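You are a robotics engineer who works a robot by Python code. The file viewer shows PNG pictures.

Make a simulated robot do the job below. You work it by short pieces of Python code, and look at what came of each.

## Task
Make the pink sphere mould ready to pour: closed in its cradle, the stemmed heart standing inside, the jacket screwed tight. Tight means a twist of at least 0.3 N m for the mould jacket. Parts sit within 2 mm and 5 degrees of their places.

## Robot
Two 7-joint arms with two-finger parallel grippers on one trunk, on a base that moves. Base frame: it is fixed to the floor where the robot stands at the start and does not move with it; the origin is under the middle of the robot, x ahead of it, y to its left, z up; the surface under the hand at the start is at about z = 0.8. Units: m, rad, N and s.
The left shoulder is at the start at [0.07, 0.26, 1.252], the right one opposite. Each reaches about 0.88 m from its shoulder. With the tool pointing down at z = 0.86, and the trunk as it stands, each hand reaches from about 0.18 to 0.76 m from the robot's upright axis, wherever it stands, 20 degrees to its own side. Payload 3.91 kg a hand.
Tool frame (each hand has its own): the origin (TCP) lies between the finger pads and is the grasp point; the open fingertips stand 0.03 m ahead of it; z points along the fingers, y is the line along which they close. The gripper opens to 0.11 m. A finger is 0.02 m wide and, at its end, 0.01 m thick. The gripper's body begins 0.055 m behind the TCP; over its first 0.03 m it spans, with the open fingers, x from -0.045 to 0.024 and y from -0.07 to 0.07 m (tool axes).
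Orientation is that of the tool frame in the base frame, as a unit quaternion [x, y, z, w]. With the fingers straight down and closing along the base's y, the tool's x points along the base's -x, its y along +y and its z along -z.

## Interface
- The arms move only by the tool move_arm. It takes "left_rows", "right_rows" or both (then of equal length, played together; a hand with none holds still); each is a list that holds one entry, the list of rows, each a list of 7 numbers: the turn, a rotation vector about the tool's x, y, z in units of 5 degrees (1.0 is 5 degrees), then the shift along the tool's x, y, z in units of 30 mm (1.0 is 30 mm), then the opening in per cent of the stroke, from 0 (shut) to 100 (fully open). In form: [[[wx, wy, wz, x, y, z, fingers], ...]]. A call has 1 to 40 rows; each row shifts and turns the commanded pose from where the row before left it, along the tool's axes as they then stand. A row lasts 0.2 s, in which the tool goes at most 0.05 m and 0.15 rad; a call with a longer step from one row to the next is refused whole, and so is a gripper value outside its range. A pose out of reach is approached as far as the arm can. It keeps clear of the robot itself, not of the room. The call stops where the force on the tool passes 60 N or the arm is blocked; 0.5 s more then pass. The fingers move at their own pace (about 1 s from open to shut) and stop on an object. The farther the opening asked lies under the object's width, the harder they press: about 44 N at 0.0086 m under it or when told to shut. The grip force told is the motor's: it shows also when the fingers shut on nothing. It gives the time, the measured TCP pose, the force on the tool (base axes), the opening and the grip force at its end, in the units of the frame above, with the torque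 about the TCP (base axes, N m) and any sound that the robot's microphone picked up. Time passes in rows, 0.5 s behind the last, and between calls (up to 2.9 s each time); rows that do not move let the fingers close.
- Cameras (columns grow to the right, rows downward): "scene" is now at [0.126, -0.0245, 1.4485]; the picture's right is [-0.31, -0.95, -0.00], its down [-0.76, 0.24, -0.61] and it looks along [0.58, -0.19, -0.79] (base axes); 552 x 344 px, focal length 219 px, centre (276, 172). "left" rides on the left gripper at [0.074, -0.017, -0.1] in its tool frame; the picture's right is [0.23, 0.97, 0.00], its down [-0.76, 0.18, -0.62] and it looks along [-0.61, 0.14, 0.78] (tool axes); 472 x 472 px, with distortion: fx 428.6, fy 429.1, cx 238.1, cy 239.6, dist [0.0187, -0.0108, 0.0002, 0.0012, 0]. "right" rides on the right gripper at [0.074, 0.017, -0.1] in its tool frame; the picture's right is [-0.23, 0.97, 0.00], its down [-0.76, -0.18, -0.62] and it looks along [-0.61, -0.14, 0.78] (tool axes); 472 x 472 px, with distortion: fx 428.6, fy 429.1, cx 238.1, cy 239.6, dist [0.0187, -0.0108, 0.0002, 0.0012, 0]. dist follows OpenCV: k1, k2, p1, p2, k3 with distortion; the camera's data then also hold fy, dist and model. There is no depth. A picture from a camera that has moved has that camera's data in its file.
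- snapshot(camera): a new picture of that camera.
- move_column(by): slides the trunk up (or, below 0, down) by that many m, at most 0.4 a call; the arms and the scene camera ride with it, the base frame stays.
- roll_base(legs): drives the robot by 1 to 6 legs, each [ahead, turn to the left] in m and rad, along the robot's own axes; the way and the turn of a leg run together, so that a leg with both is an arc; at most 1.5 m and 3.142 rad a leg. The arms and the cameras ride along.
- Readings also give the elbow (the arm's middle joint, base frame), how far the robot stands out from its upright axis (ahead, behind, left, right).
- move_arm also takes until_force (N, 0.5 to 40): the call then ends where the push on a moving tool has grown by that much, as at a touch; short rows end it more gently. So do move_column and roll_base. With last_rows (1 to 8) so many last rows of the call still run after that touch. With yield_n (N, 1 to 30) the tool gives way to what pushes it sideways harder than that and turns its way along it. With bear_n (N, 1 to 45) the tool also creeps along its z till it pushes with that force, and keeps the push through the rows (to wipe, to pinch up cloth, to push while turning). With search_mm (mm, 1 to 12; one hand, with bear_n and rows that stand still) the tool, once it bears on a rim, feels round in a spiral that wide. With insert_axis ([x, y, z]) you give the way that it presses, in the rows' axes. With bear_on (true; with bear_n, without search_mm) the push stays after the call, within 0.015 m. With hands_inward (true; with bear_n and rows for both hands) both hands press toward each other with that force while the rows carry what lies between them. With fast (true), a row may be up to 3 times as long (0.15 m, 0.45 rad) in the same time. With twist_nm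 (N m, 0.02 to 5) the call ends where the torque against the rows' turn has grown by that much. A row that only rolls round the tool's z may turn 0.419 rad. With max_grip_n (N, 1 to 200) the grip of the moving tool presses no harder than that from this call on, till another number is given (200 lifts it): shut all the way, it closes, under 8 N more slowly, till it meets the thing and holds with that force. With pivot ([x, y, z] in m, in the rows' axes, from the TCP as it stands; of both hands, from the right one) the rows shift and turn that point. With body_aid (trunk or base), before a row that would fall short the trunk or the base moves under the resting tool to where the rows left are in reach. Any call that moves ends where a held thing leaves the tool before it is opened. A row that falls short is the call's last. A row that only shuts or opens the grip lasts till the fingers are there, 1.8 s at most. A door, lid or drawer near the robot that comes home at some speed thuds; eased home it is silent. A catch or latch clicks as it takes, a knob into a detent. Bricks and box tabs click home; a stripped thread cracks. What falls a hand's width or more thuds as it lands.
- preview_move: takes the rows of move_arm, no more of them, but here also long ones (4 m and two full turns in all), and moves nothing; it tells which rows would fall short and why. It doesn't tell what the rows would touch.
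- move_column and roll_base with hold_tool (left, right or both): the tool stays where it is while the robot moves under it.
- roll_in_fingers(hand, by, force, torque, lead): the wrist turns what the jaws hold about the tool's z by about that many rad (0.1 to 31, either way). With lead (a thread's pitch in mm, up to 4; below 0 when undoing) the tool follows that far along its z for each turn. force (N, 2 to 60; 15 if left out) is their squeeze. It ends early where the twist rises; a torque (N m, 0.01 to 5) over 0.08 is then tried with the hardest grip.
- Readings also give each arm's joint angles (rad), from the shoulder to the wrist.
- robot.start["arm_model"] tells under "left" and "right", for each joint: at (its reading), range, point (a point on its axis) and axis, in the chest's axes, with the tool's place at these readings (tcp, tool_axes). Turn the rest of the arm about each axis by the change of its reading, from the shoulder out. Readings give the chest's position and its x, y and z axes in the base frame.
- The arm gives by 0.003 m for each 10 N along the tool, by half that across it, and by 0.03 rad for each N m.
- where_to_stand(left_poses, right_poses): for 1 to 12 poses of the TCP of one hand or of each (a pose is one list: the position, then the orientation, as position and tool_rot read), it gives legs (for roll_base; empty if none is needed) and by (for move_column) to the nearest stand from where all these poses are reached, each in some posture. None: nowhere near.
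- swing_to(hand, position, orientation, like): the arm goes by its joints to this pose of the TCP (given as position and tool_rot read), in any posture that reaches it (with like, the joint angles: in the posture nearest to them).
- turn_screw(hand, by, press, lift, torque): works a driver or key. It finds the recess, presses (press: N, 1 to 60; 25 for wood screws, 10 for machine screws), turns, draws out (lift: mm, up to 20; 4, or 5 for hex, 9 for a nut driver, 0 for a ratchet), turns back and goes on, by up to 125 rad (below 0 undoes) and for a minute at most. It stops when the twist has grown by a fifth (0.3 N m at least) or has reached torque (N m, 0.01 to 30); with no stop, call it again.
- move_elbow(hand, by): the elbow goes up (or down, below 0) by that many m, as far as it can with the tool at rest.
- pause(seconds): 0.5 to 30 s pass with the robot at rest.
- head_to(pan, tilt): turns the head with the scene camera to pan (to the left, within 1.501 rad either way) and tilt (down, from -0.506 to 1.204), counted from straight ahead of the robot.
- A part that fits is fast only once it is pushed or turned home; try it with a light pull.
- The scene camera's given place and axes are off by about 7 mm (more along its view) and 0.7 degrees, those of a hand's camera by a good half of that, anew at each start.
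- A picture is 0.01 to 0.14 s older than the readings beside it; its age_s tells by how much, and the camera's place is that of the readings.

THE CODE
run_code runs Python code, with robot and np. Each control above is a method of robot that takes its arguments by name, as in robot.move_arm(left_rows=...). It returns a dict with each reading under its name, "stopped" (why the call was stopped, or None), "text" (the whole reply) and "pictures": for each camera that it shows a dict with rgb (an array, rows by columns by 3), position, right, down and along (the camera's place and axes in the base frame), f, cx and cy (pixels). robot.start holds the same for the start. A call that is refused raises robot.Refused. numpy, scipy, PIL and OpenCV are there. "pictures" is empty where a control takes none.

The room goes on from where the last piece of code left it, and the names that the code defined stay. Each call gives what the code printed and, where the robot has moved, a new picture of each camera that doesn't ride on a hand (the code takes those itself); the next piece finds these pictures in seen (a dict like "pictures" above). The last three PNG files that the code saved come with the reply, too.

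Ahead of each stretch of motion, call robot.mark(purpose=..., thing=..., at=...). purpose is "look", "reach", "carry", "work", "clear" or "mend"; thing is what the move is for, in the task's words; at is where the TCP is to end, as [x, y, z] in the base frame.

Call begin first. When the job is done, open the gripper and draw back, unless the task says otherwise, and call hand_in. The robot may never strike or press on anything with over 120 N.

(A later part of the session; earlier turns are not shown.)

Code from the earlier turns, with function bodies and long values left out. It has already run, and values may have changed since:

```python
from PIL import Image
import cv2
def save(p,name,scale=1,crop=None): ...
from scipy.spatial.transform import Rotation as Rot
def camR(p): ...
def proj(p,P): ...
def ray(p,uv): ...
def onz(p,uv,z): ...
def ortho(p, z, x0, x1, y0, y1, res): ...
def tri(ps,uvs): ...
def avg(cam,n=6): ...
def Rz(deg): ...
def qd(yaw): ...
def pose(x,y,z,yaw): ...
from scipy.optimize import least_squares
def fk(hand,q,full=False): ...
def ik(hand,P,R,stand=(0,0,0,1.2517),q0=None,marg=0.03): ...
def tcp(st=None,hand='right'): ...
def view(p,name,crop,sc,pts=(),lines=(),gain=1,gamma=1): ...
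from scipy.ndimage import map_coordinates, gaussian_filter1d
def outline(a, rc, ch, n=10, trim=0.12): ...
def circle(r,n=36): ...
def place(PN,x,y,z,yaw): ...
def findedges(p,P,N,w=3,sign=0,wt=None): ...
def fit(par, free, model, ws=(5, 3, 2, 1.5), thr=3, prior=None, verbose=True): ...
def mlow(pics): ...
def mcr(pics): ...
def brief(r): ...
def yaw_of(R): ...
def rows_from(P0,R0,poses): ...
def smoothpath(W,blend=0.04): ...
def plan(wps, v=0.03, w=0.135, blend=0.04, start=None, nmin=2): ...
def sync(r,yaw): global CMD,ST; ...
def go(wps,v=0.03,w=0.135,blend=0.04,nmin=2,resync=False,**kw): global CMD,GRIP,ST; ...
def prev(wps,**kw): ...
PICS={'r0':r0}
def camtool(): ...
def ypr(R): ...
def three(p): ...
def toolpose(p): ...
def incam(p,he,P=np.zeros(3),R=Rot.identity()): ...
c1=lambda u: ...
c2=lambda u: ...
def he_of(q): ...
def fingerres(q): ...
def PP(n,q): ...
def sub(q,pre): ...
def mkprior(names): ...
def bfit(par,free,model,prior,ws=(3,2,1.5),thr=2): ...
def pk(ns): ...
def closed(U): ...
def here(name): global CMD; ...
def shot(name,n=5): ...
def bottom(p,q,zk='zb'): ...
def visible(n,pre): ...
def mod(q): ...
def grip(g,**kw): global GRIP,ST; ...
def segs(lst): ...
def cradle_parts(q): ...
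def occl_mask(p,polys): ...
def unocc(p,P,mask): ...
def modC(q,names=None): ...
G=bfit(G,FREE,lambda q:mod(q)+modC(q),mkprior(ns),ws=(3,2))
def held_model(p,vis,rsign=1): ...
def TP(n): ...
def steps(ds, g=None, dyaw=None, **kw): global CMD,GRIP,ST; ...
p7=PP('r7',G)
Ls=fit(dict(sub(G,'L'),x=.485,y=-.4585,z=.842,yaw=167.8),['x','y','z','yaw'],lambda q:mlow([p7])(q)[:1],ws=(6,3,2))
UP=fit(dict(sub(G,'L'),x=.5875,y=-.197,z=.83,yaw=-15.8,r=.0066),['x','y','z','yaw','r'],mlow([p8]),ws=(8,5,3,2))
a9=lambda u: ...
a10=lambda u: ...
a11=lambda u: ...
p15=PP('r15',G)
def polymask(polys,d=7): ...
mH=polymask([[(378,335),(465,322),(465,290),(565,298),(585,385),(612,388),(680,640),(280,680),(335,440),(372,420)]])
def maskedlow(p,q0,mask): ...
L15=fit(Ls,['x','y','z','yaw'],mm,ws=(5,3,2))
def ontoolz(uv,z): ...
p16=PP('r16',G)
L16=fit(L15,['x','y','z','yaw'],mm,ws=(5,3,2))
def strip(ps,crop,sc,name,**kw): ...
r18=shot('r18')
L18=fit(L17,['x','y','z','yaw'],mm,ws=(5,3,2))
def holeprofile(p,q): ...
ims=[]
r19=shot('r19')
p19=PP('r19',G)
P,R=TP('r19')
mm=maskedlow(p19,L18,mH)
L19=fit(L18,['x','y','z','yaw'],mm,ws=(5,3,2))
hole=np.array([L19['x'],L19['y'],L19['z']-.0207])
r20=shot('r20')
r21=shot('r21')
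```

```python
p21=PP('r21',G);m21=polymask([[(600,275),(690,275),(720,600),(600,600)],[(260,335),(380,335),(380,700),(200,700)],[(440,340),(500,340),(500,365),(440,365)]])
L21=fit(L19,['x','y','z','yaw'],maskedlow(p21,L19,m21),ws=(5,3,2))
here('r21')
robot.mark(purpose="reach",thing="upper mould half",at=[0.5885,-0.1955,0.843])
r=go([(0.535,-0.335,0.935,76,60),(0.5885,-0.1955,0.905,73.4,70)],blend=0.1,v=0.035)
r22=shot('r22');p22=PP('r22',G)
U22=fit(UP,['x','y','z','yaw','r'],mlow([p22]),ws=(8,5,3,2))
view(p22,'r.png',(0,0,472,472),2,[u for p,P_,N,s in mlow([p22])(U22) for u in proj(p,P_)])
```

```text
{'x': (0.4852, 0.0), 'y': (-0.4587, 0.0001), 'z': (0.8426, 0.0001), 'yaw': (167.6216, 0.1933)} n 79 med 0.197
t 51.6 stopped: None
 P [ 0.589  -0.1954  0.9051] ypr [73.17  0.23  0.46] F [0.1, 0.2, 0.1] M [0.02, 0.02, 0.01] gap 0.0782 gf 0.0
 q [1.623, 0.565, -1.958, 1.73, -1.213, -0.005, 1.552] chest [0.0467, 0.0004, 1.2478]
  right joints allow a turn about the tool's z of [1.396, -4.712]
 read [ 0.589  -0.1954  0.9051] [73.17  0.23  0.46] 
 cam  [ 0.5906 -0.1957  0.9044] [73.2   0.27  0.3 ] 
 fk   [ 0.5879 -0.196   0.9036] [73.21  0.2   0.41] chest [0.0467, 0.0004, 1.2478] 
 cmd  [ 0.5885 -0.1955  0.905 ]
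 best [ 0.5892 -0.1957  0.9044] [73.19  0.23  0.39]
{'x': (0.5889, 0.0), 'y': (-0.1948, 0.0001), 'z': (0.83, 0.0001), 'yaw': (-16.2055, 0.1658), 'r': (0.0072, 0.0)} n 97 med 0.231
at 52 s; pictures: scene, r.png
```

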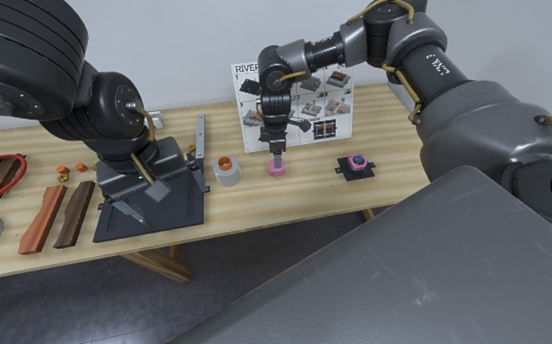

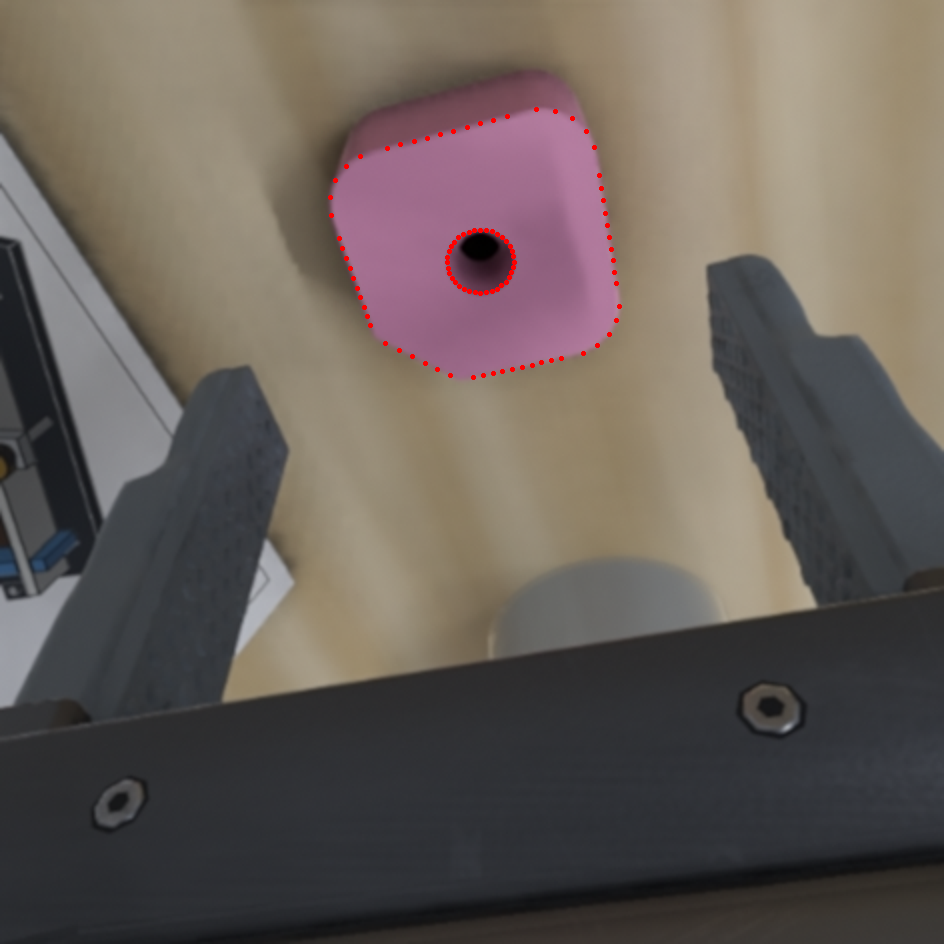

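```python
def here(name,tf=0.5):
    global CMD
    P,R=PICS[name]['tp'];y=yaw_of(R);y=CMD[2]+((y-CMD[2]+180)%360-180)
    CMD=(P,Rot.from_rotvec((R*qd(y).inv()).as_rotvec()*tf)*qd(y),y)
here('r22')
r=go([(0.5889,-0.1950,0.842,73.7,70)],v=0.02)
r=grip(0,max_grip_n=25)
r23=shot('r23');p23=PP('r23',G)
U23=fit(U22,['x','y','z','yaw'],mlow([p23]),ws=(8,5,3,2));P,R=TP('r23');print('in tool',R.inv().apply(np.array([U23[k] for k in 'xyz'])-P))
view(p23,'a.png',(0,0,472,472),1.5,[u for p,P_,N,s in mlow([p23])(U23) for u in proj(p,P_)])
if 0.05<r['right_finger_gap']<0.058:
    here('r23')
    wp=[(P[0],P[1],0.93,85,0),(0.485,-0.4585,0.95,250,0),(0.485,-0.4585,0.912,257.7,0)]
    prev(wp,blend=0.06)
```

```text
t 53.1 stopped: None
 P [ 0.5904 -0.1933  0.8429] ypr [73.9  -0.09 -0.07] F [0.4, 0.5, -0.3] M [0.03, 0.01, 0.0] gap 0.0782 gf 0.0
 q [1.499, 0.539, -1.983, 1.632, -1.124, -0.091, 1.473] chest [0.0468, 0.0007, 1.2478]
  right joints allow a turn about the tool's z of [1.571, -4.538]
t 54.7 stopped: None
 P [ 0.5901 -0.1932  0.8431] ypr [73.9  -0.18 -0.14] F [-1.2, -0.1, 0.4] M [0.02, -0.01, -0.03] gap 0.0556 gf 21.9
 q [1.497, 0.539, -1.981, 1.634, -1.124, -0.091, 1.473] chest [0.0467, 0.0006, 1.2478]
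  left_mean force [0.1, -0.01, 0.06]
  right_mean force [-0.2, -0.04, 0.44]
  right joints allow a turn about the tool's z of [1.571, -4.538]
 read [ 0.5901 -0.1932  0.8431] [73.9  -0.18 -0.14] 
 cam  [ 0.5884 -0.193   0.8425] [73.94 -0.23 -0.06] 
 fk   [ 0.5883 -0.1942  0.8413] [73.92 -0.17 -0.05] chest [0.0467, 0.0006, 1.2478] 
 cmd  [ 0.5889 -0.195   0.842 ]
 best [ 0.5889 -0.1935  0.8423] [73.92 -0.2  -0.08]
{'x': (0.5888, 0.0), 'y': (-0.1943, 0.0001), 'z': (0.8299, 0.0001), 'yaw': (-16.4203, 0.1513)} n 97 med 0.597
in tool [ 0.0009 -0.0001  0.0124]
27 every row is in reach
at 55 s; pictures: scene, a.png
```

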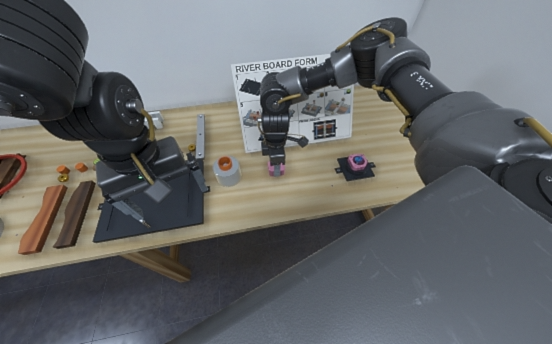

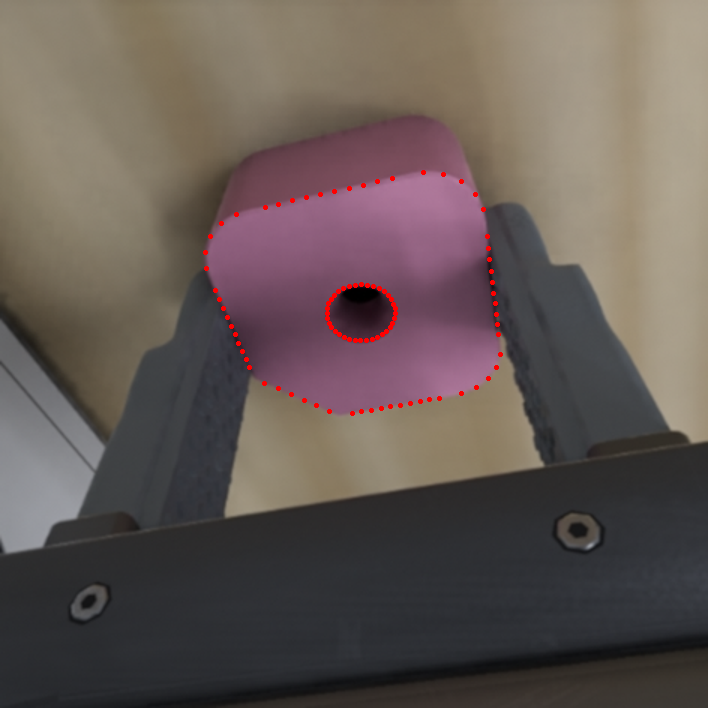

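```python
robot.mark(purpose="carry",thing="upper mould half",at=[0.485,-0.4585,0.886])
wp=[(P[0],P[1],0.93,85,0),(0.4848,-0.4593,0.95,250,0),(0.4848,-0.4593,0.912,257.8,0)]
r=go(wp,blend=0.06,w=0.142)
r24=shot('r24');p24=PP('r24',G);save(r24,'r.png',2)
```

```text
t 60.4 stopped: None
 P [ 0.484  -0.4598  0.9112] ypr [-102.34   -0.07    0.09] F [0.3, -0.3, -1.2] M [0.01, 0.0, 0.01] gap 0.0556 gf 22.1
 q [1.859, 1.279, -2.238, 1.957, -1.176, -0.068, -2.183] chest [0.0474, 0.0017, 1.2521]
  right joints allow a turn about the tool's z of [5.061, -0.698]
 read [ 0.484  -0.4598  0.9112] [-102.34   -0.07    0.09] 
 cam  [ 0.4845 -0.4607  0.9114] [-102.29    0.      0.18] 
 fk   [ 0.4845 -0.4587  0.9132] [-102.42    0.06    0.1 ] chest [0.0474, 0.0017, 1.2521] 
 cmd  [ 0.4848 -0.4593  0.912 ]
 best [ 0.4843 -0.4597  0.9119] [-102.35   -0.      0.13]
at 60 s; pictures: scene, r.png
```

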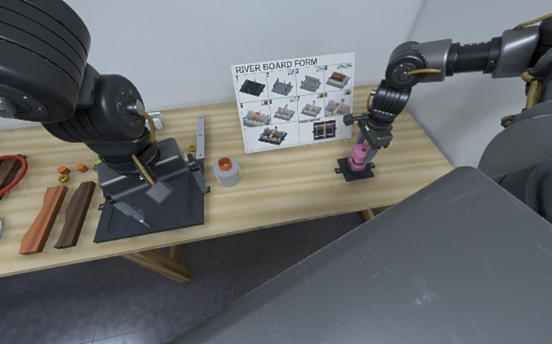

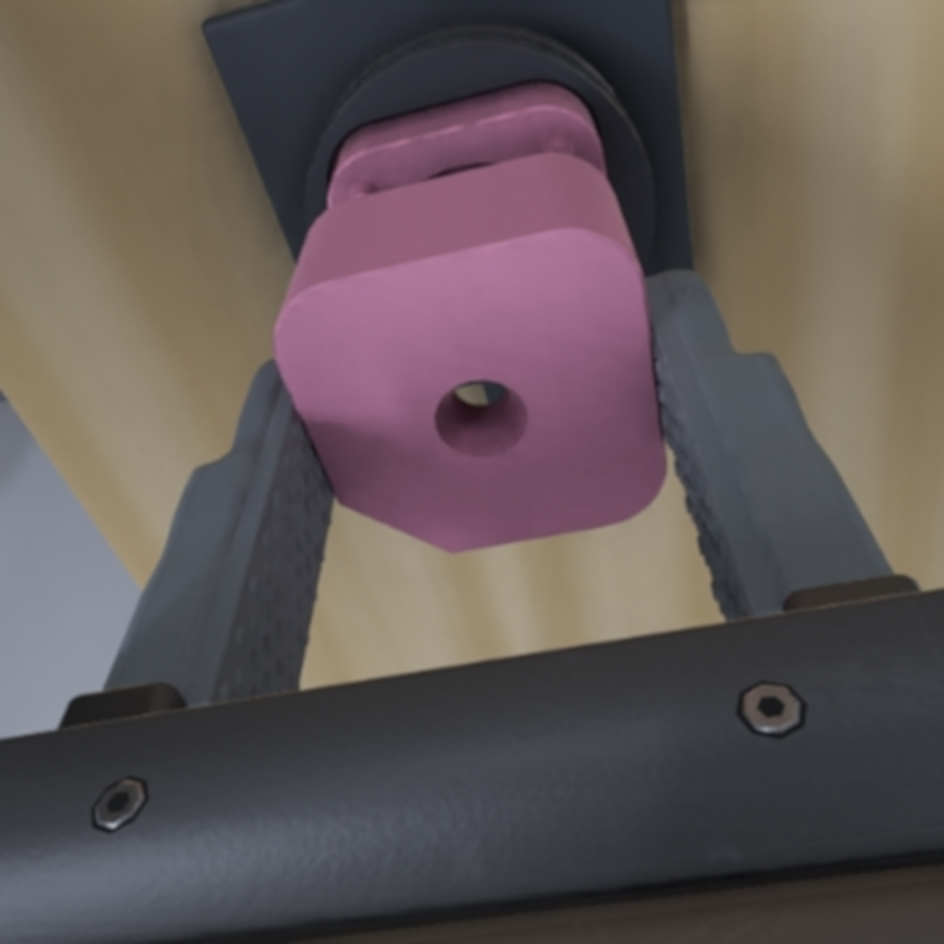

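```python
P,R=TP('r24');c=P+R.apply([.0009,0,.0124])
U=dict(U23,x=c[0],y=c[1],z=c[2],yaw=167.5,tx=0.,ty=0.,H=.031)
def visb(p,q,H):
    P_,N=place(outline(q['a'],q['rc'],q['ch']),q['x'],q['y'],q['z']-H,q['yaw']);d=p['position']-P_;d/=np.linalg.norm(d,axis=1,keepdims=True);return (d*N).sum(1)>0.1
hm=held_model(p24,visb(p24,U,.031),0)
Ut=fit(U,['x','y','z','yaw','tx','ty','H'],hm,ws=(4,2,1.5))
U=fit(U,['x','y','z','yaw','H'],hm,ws=(4,2,1.5))
m24=polymask([[(318,218),(335,205),(550,153),(600,168),(645,270),(700,270),(900,600),(100,700),(270,340)]],5)
mm=maskedlow(p24,L21,m24);L24=fit(L21,['x','y','z','yaw'],mm,ws=(4,3,2))
print('delta',L24['x']-U['x'],L24['y']-U['y'],L24['yaw']-U['yaw'])
view(p24,'a.png',(120,10,350,290),4,[u for p,P_,N,s in mm(L24)+hm(U) for u in proj(p,P_)])
```

```text
{'x': (0.4842, 0.0001), 'y': (-0.4589, 0.0001), 'z': (0.8991, 0.0001), 'yaw': (167.7967, 0.1386), 'tx': (-0.0049, 0.0025), 'ty': (-0.0065, 0.0028), 'H': (0.0319, 0.0003)} n 112 med 0.359
{'x': (0.4843, 0.0), 'y': (-0.4589, 0.0001), 'z': (0.8993, 0.0001), 'yaw': (167.5687, 0.1277), 'H': (0.0316, 0.0002)} n 111 med 0.362
{'x': (0.4856, 0.0001), 'y': (-0.4585, 0.0002), 'z': (0.8437, 0.0007), 'yaw': (167.5724, 0.2059)} n 21 med 0.154
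delta 0.001292211660818443 0.00034800527834194517 0.0036583996263175322
at 60 s; pictures: a.png
```

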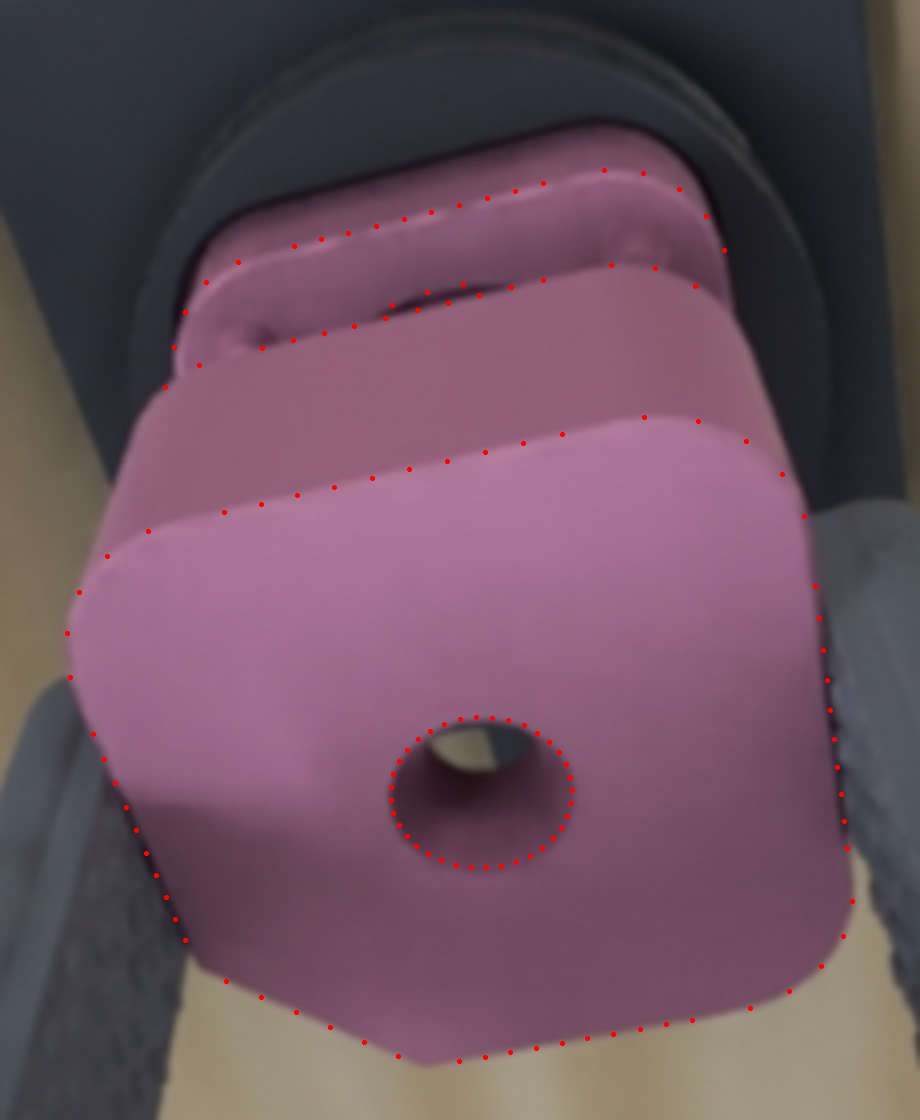

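```python
here('r24');d=(0.0012,0.0003)
ds=[(d[0]*.4,d[1]*.4,-.003),(d[0]*.4,d[1]*.4,-.005),(d[0]*.2,d[1]*.2,-.005),(0,0,-.004),(0,0,-.003)]+[(0,0,-.0013)]*9
r=steps(ds,until_force=6)
r25=shot('r25');p25=PP('r25',G);save(r25,'r.png',2);view(p25,'a.png',(120,30,350,200),5,gamma=.7)
```

```text
t 63.5 stopped: stopped in row 13 (right hand): the force on the tool changed by as much as was asked; the commanded pose now lies on the row's line, as far along as the tool got
 P [ 0.4842 -0.4592  0.8868] ypr [-102.34    0.      0.  ] F [-1.1, 0.8, 0.8] M [-0.02, 0.03, 0.01] gap 0.0556 gf 21.2
 q [1.705, 1.271, -2.143, 1.911, -1.138, -0.106, -2.215] chest [0.0461, 0.0022, 1.2511]
  right joints allow a turn about the tool's z of [5.236, -0.698]
  stopped in row 13 (right hand) the force on the tool changed by as much as was asked; the commanded pose now lies on the row's line, as far along as the tool got
 read [ 0.4842 -0.4592  0.8868] [-102.34    0.      0.  ] 
 cam  [ 0.4849 -0.4611  0.8871] [-102.38   -0.12   -0.04] 
 fk   [ 0.4843 -0.4587  0.8856] [-102.4    -0.03   -0.01] chest [0.0461, 0.0022, 1.2511] 
 cmd  [ 0.4842 -0.4592  0.8868]
 best [ 0.4845 -0.4597  0.8865] [-102.38   -0.05   -0.02]
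at 63 s; pictures: scene, r.png, a.png
```

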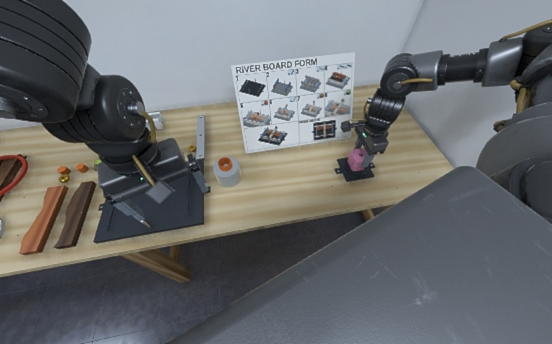

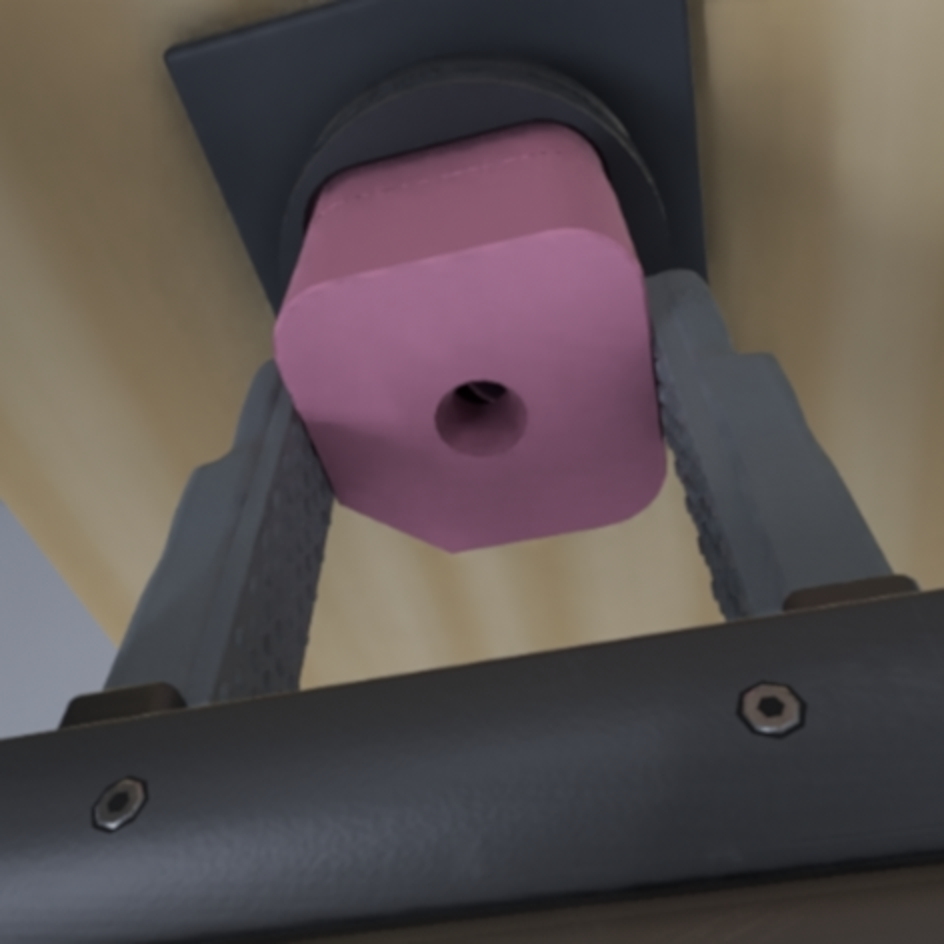

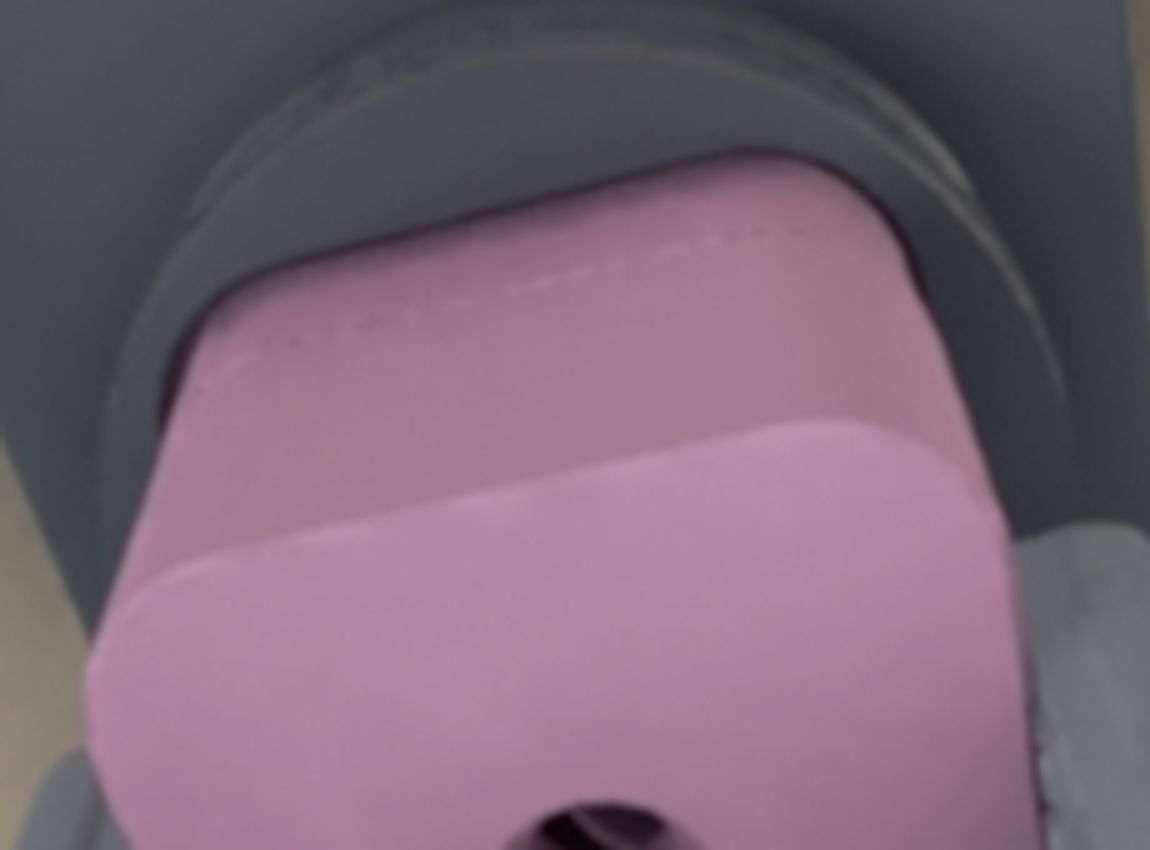

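```python
robot.mark(purpose="work",thing="upper mould half",at=[0.485,-0.459,0.886])
r=steps([(0,0,0)]*4,bear_n=12)
r26=shot('r26')
robot.mark(purpose="clear",thing="upper mould half",at=[0.485,-0.459,0.95])
r=grip(65)
r27=shot('r27');strip([r26,r27],(120,20,350,290),2.8,'a.png',gamma=.7)
p14=PP('r14',G);p8=PP('r8',G)
print('funnel throat',tri([p14,p8],[(703/2-.5,87/2-.5),(922/2-.5,215/2-.5)]))
def circfit(obs,c0):
    def f(x): return np.concatenate([np.linalg.norm(onz(p,np.array(u)/2-.5,x[2])[:,:2]-x[:2],axis=1)-x[3] for p,u in obs])*1e3
    s=least_squares(f,c0);return s.x,np.abs(s.fun).max()
print('funnel top',circfit([(p14,[(623,110),(660,185),(705,199),(775,170),(814,85),(790,25),(735,2)]),(p8,[(866,260),(890,308),(920,318),(880,200),(925,168)])],[.63,-.03,.9,.02]))
print('body top',circfit([(p14,[(537,90),(560,185),(620,235),(690,242),(800,187),(860,100),(873,30)]),(p8,[(762,240),(790,312),(870,345),(790,150),(860,80),(920,58)])],[.63,-.03,.87,.045]))
print(circfit([(p8,[(716,170),(730,110),(770,50),(830,10),(880,0)])],[.63,-.03,.7995,.045]), onz(p8,np.array([(716,170),(730,110),(770,50),(830,10),(880,0)])/2-.5,.7995))
```

```text
t 64.4 stopped: None
 P [ 0.4841 -0.4591  0.8867] ypr [-102.34   -0.16    0.02] F [-0.5, -1.8, 10.9] M [-0.04, 0.12, 0.01] gap 0.0556 gf 21.9
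 q [1.702, 1.269, -2.142, 1.906, -1.138, -0.106, -2.217] chest [0.0467, 0.0018, 1.2514]
  left_mean force [-0.08, 0.37, 0.02]
  right_mean force [-0.62, -2.05, 7.78]
  right joints allow a turn about the tool's z of [5.236, -0.698]
 read [ 0.4841 -0.4591  0.8867] [-102.34   -0.16    0.02] 
 cam  [ 0.4848 -0.461   0.887 ] [-102.42   -0.22   -0.03] 
 fk   [ 0.4857 -0.4602  0.8858] [-102.44   -0.18    0.01] chest [0.0467, 0.0018, 1.2514] 
 cmd  [ 0.4841 -0.4591  0.8867]
 best [ 0.4849 -0.4601  0.8865] [-102.4    -0.19   -0.  ]
t 66.4 stopped: None
 P [ 0.4846 -0.4596  0.8867] ypr [-102.34   -0.02   -0.16] F [0.0, 0.8, 0.2] M [-0.02, 0.0, 0.01] gap 0.0717 gf 0.0
 q [1.703, 1.269, -2.14, 1.906, -1.141, -0.101, -2.218] chest [0.0466, 0.0009, 1.2523]
  left_mean force [-0.19, 0.27, -0.27]
  right_mean force [0.09, 0.28, 0.02]
  right joints allow a turn about the tool's z of [5.236, -0.698]
 read [ 0.4846 -0.4596  0.8867] [-102.34   -0.02   -0.16] 
 cam  [ 0.4857 -0.4617  0.8863] [-102.37   -0.05   -0.27] 
 fk   [ 0.4851 -0.4602  0.8867] [-102.35   -0.03   -0.24] chest [0.0466, 0.0009, 1.2523] 
 cmd  [ 0.4841 -0.4591  0.8867]
 best [ 0.4851 -0.4605  0.8866] [-102.35   -0.03   -0.23]
funnel throat (array([ 0.6284, -0.033 ,  0.8645]), [np.float64(0.00010500261556763317), np.float64(0.0001050026155676296)])
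funnel top (array([ 0.629 , -0.0325,  0.8804,  0.0224]), np.float64(1.7142329367088247))
body top (array([ 0.629 , -0.0331,  0.8607,  0.0427]), np.float64(0.8852219378052208))
(array([ 0.5086, -0.1331,  1.098 ,  0.    ]), np.float64(6.812574944890703e-07)) [[ 0.6279 -0.0752  0.7995]
 [ 0.6091 -0.0695  0.7995]
 [ 0.5938 -0.0563  0.7995]
 [ 0.5867 -0.038   0.7995]
 [ 0.5875 -0.0232  0.7995]]
at 66 s; pictures: scene, a.png
```

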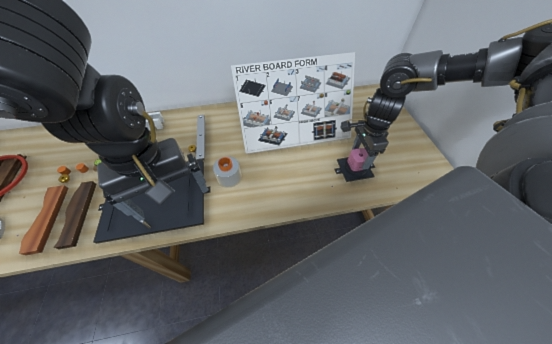

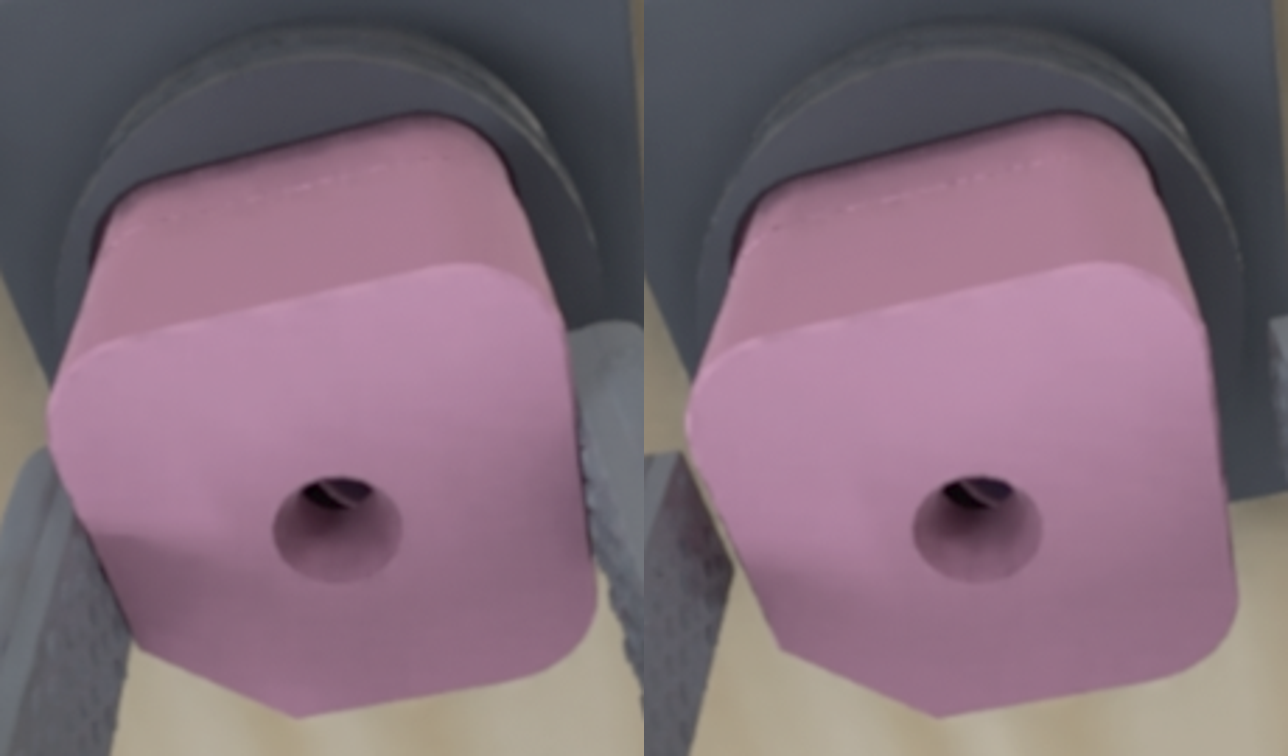

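```python
p27=PP('r27',G);U27=fit(dict(U,x=.485,y=-.459,z=.874),['x','y','z','yaw'],mlow([p27]),ws=(6,3,2))
here('r27');P=CMD[0]
wp=[(P[0],P[1],0.925,257.7,65),(P[0]+.005,P[1]+.015,0.975,258,65),(0.629,-0.033,0.975,270,55),(0.629,-0.033,0.945,270,55)]
prev(wp)
robot.mark(purpose="reach",thing="mould jacket",at=[0.629,-0.033,0.895])
r=go(wp,v=0.04)
r28=shot('r28');p28=PP('r28',G);save(r28,'r.png',2)
```

```text
{'x': (0.4848, 0.0), 'y': (-0.4591, 0.0001), 'z': (0.8745, 0.0001), 'yaw': (167.9129, 0.1732)} n 94 med 0.47
20 every row is in reach
t 70.1 stopped: None
 P [ 0.629  -0.0318  0.9403] ypr [-89.92  -0.08   0.24] F [-1.0, 0.2, 0.2] M [-0.01, -0.05, 0.01] gap 0.0629 gf 0.1
 q [1.696, 0.124, -2.0, 1.367, -1.19, 0.201, -1.784] chest [0.0465, 0.0012, 1.2512]
  right joints allow a turn about the tool's z of [4.887, -1.396]
 read [ 0.629  -0.0318  0.9403] [-89.92  -0.08   0.24] 
 cam  [ 0.6291 -0.0335  0.9417] [-89.87  -0.2    0.13] 
 fk   [ 0.6282 -0.0325  0.9414] [-89.87  -0.11   0.14] chest [0.0465, 0.0012, 1.2512] 
 cmd  [ 0.629 -0.033  0.945]
 best [ 0.6288 -0.0326  0.9411] [-89.88  -0.13   0.17]
at 70 s; pictures: scene, r.png
```

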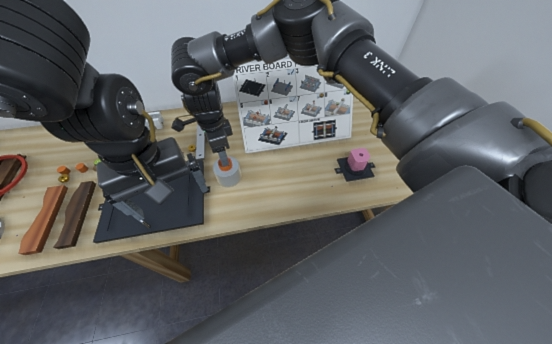

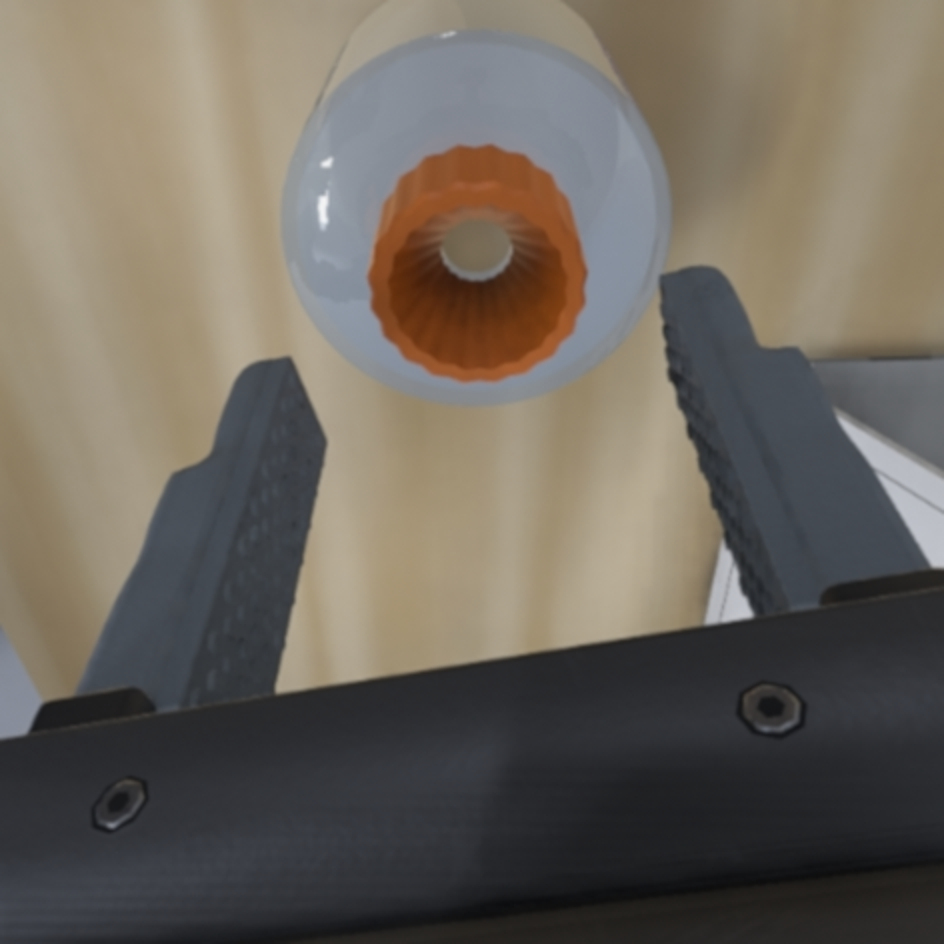

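```python
print('throat',tri([p14,p8,p28],[(703/2-.5,87/2-.5),(922/2-.5,215/2-.5),(477/2-.5,249/2-.5)]))
ft=circfit([(p14,[(623,110),(660,185),(705,199),(775,170),(814,85),(790,25),(735,2)]),(p8,[(866,260),(890,308),(920,318),(880,200),(925,168)]),(p28,[(369,278),(383,330),(430,372),(480,381),(548,358),(587,280),(565,220),(490,182),(410,203)])],[.63,-.03,.9,.02]);print('funnel top',ft)
bt=circfit([(p14,[(537,90),(560,185),(620,235),(690,242),(800,187),(860,100),(873,30)]),(p8,[(762,240),(790,312),(870,345),(790,150),(860,80),(920,58)]),(p28,[(281,225),(310,322),(390,388),(480,406),(590,370),(671,215),(620,90),(480,29),(350,75)])],[.63,-.03,.87,.045]);print('body top',bt)
fb=circfit([(p28,[(378,215),(400,178),(440,153),(492,144),(548,170),(570,205)]),(p8,[(836,232),(842,200),(875,160),(930,135)]),(p14,[(616,95),(630,45)])],[.63,-.03,.86,.02]);print('funnel base',fb)
view(p28,'a.png',(125,0,350,215),4.5,[u for c in (ft[0],bt[0],fb[0]) for u in proj(p28,place(circle(c[3]),*c[:3],0)[0])]+list(proj(p28,place(circle(.0425),*bt[0][:2],.7995,0)[0])))
```

```text
throat (array([ 0.6288, -0.0325,  0.8633]), [np.float64(0.0002932770990419209), np.float64(0.000195520109627253), np.float64(0.00029149082264307783)])
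funnel top (array([ 0.6286, -0.0329,  0.8812,  0.0222]), np.float64(1.5414996560631637))
body top (array([ 0.6287, -0.0328,  0.8607,  0.0428]), np.float64(1.3502295665880972))
funnel base (array([ 0.6287, -0.0327,  0.862 ,  0.0223]), np.float64(0.7368275709065848))
at 70 s; pictures: a.png
```

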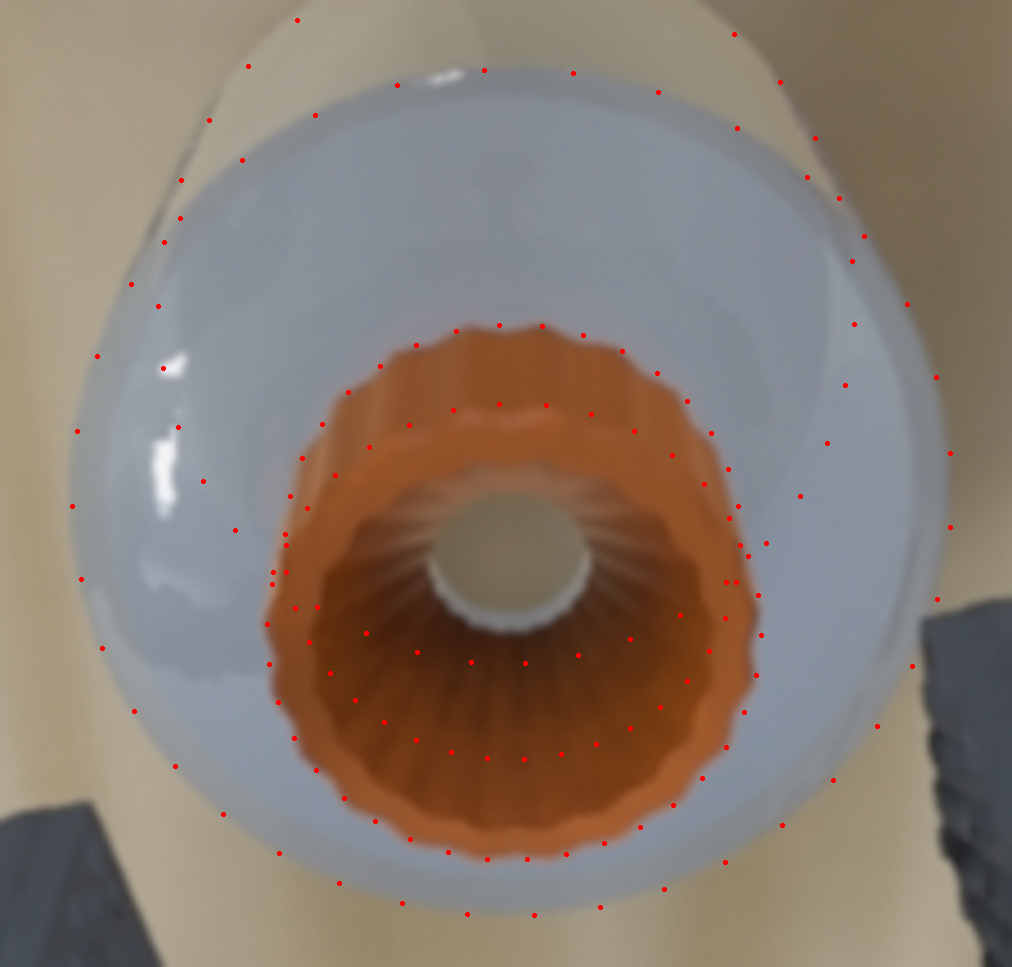

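```python
here('r28')
r=go([(0.6287,-0.0328,0.896,270,55)],v=0.018)
r29=shot('r29');p29=PP('r29',G);P,R=TP('r29')
def orange_outline(p):
    a=p['rgb'].astype(float);sat=(a[...,0]-a[...,2])/(a[...,0]+5)
    s=cv2.resize(sat.astype(np.float32),None,fx=4,fy=4,interpolation=cv2.INTER_CUBIC)
    cs,_=cv2.findContours((s>0.45).astype(np.uint8),cv2.RETR_EXTERNAL,cv2.CHAIN_APPROX_NONE)
    cs=[c for c in cs if cv2.pointPolygonTest(c,(240*4,190*4),True)>-200];c=max(cs,key=cv2.contourArea)[:,0,:]
    return (c[::6]+.5)/4-.5
def funnel_fit(p,x0,fix=None):
    U_=orange_outline(p)
    def f(x):
        hull=cv2.convexHull(np.vstack([proj(p,place(circle(x[3],120),x[0],x[1],x[2]+dz,0)[0]) for dz in (0,x[4])]).astype(np.float32)*10)[:,0,:]/10
        A=hull.astype(float);B=np.roll(A,-1,0);n=np.c_[(B-A)[:,1],-(B-A)[:,0]];n/=np.linalg.norm(n,axis=1,keepdims=True)
        n*=np.sign(((A-A.mean(0))*n).sum(1))[:,None]
        return (U_@n.T-(A*n).sum(1)).max(1)
    x0=np.array(x0,float);idx=[i for i in range(5) if i not in (fix or [])]
    def g(u):
        x=x0.copy();x[idx]+=(u-1)*1e-3;return f(x)
    s=least_squares(g,np.ones(len(idx)),loss='soft_l1',f_scale=1.0,diff_step=0.02);x=x0.copy();x[idx]+=(s.x-1)*1e-3
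    return x,np.median(abs(s.fun)),U_
F28=funnel_fit(p28,[.6287,-.0327,.862,.022,.02],fix=[4]);print(F28[:2])
F29=funnel_fit(p29,F28[0],fix=[3,4]);print(F29[:2],R.inv().apply(F29[0][:3]-P))
view(p29,'r.png',(0,0,472,472),2,list(F29[2][::3])+list(proj(p29,place(circle(.0428),*F29[0][:2],F29[0][2]-.001,0)[0])))
```

```text
t 71.6 stopped: None
 P [ 0.629  -0.0317  0.8962] ypr [-89.92  -0.08   0.24] F [0.5, -0.2, 0.0] M [0.02, 0.01, 0.01] gap 0.0629 gf 0.1
 q [1.616, 0.106, -2.035, 1.311, -1.138, 0.152, -1.81] chest [0.0467, 0.0015, 1.2512]
  right joints allow a turn about the tool's z of [4.887, -1.396]
 read [ 0.629  -0.0317  0.8962] [-89.92  -0.08   0.24] 
 cam  [ 0.6286 -0.0324  0.8948] [-89.86  -0.14   0.27] 
 fk   [ 0.6288 -0.0326  0.8962] [-89.87  -0.23   0.3 ] chest [0.0467, 0.0015, 1.2512] 
 cmd  [ 0.6287 -0.0328  0.896 ]
 best [ 0.6288 -0.0322  0.8957] [-89.88  -0.15   0.27]
(array([ 0.6286, -0.0322,  0.8628,  0.0214,  0.02  ]), np.float64(0.43625977045277864))
(array([ 0.6286, -0.0317,  0.863 ,  0.0214,  0.02  ]), np.float64(0.44166185343226516)) [ 0.0006 -0.0004  0.0327]
at 72 s; pictures: scene, r.png
```

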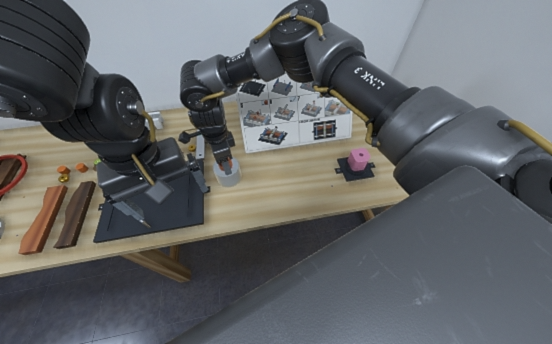

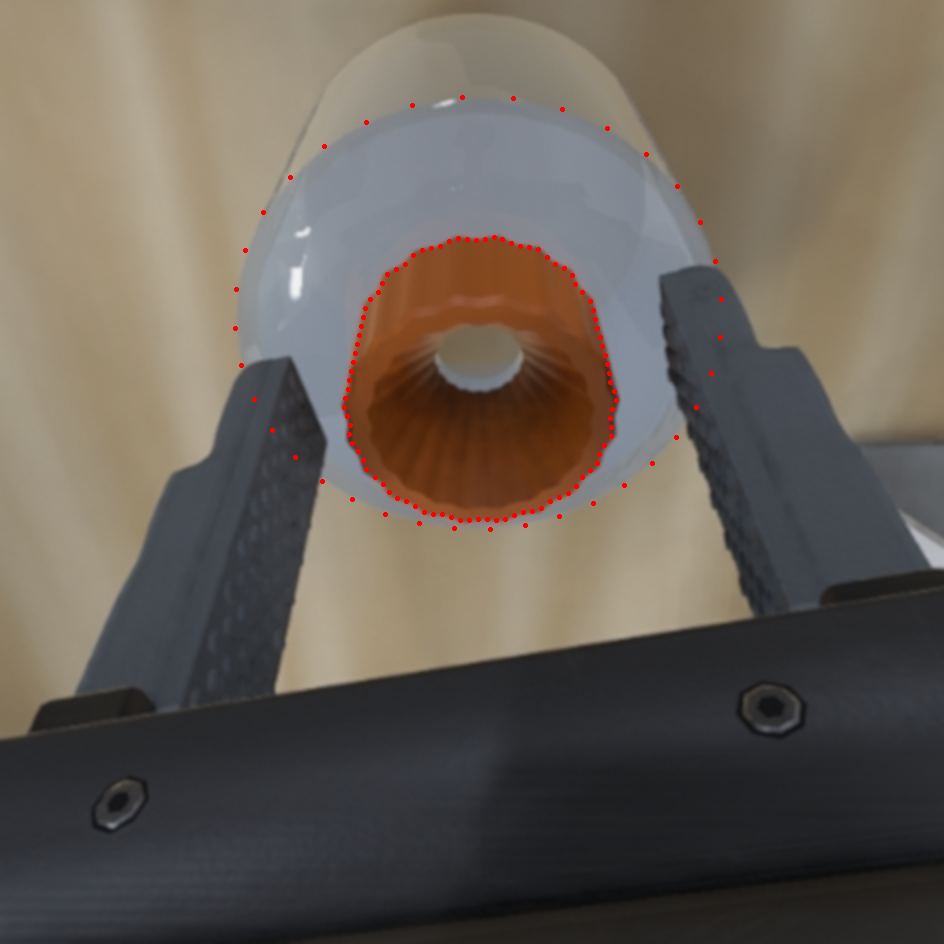

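```python
r=grip(0,max_grip_n=32)
r30=shot('r30');p30=PP('r30',G);P,R=TP('r30')
F30=funnel_fit(p30,F29[0],fix=[3,4]);print(F30[:2],R.inv().apply(F30[0][:3]-P))
here('r30');P=CMD[0]
wp=[(P[0],P[1],0.96,270,0),(0.535,-0.31,0.997,277,0),(0.4848,-0.4590,0.997,282,0),(0.4848,-0.4590,0.978,282,0)]
prev(wp,blend=0.04)
```

```text
t 72.7 stopped: None
 P [ 0.6296 -0.0315  0.8968] ypr [-89.92   0.     0.  ] F [-0.7, -0.5, 0.1] M [-0.03, -0.1, -0.06] gap 0.042 gf 29.3
 q [1.616, 0.106, -2.033, 1.306, -1.138, 0.161, -1.813] chest [0.0466, 0.0015, 1.2512]
  left_mean force [-0.02, 0.09, 0.07]
  right_mean force [0.26, -0.53, 0.47]
  right joints allow a turn about the tool's z of [4.887, -1.396]
 read [ 0.6296 -0.0315  0.8968] [-89.92   0.     0.  ] 
 cam  [ 0.6287 -0.0326  0.8963] [-89.9   -0.01  -0.06] 
 fk   [ 0.6287 -0.0318  0.8969] [-89.95   0.02  -0.07] chest [0.0466, 0.0015, 1.2512] 
 cmd  [ 0.6287 -0.0328  0.896 ]
 best [ 0.629  -0.032   0.8967] [-89.93   0.    -0.04]
(array([ 0.6288, -0.0317,  0.8633,  0.0214,  0.02  ]), np.float64(0.677221346631967)) [ 0.0003 -0.0001  0.0334]
20 every row is in reach
at 73 s; pictures: scene
```

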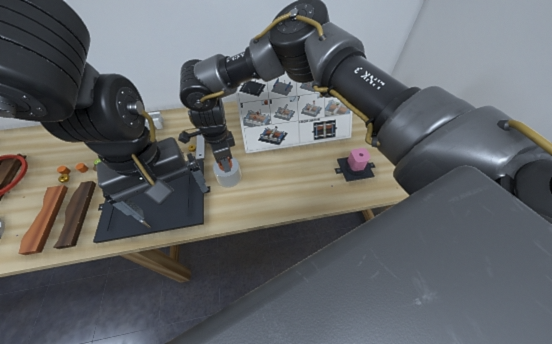

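```python
robot.mark(purpose="carry",thing="mould jacket",at=[0.4848,-0.459,0.922])
wp[-1]=(0.4848,-0.4590,0.98,282,0)
r=go(wp,blend=0.04)
r31=shot('r31');p31=PP('r31',G);P,R=TP('r31')
c=P+R.apply([.0003,0,.0334]);F31=funnel_fit(p31,[*c,.0214,.02],fix=[3,4]);print(F31[:2],R.inv().apply(F31[0][:3]-P))
view(p31,'r.png',(0,0,472,472),2,[u for P_,N,s in cradle_parts(sub(G,'C'))[2:] for u in proj(p31,P_)])
```

```text
t 77.2 stopped: None
 P [ 0.4822 -0.4594  0.9787] ypr [-78.55   0.16   0.02] F [0.7, 0.2, -1.4] M [0.0, -0.01, 0.02] gap 0.0419 gf 29.6
 q [2.032, 1.314, -2.178, 2.021, -1.375, 0.037, -2.564] chest [0.0471, 0.001, 1.2522]
  right joints allow a turn about the tool's z of [5.585, -0.349]
 read [ 0.4822 -0.4594  0.9787] [-78.55   0.16   0.02] 
 cam  [ 0.4834 -0.4596  0.9788] [-78.25   0.16   0.01] 
 fk   [ 0.4834 -0.4592  0.9794] [-78.39   0.28   0.06] chest [0.0471, 0.001, 1.2522] 
 cmd  [ 0.4848 -0.459   0.98  ]
 best [ 0.483  -0.4594  0.979 ] [-78.4    0.2    0.03]
(array([ 0.4827, -0.459 ,  0.9457,  0.0214,  0.02  ]), np.float64(0.7679519578150718)) [ 0.0004 -0.0002  0.0333]
at 77 s; pictures: scene, r.png
```

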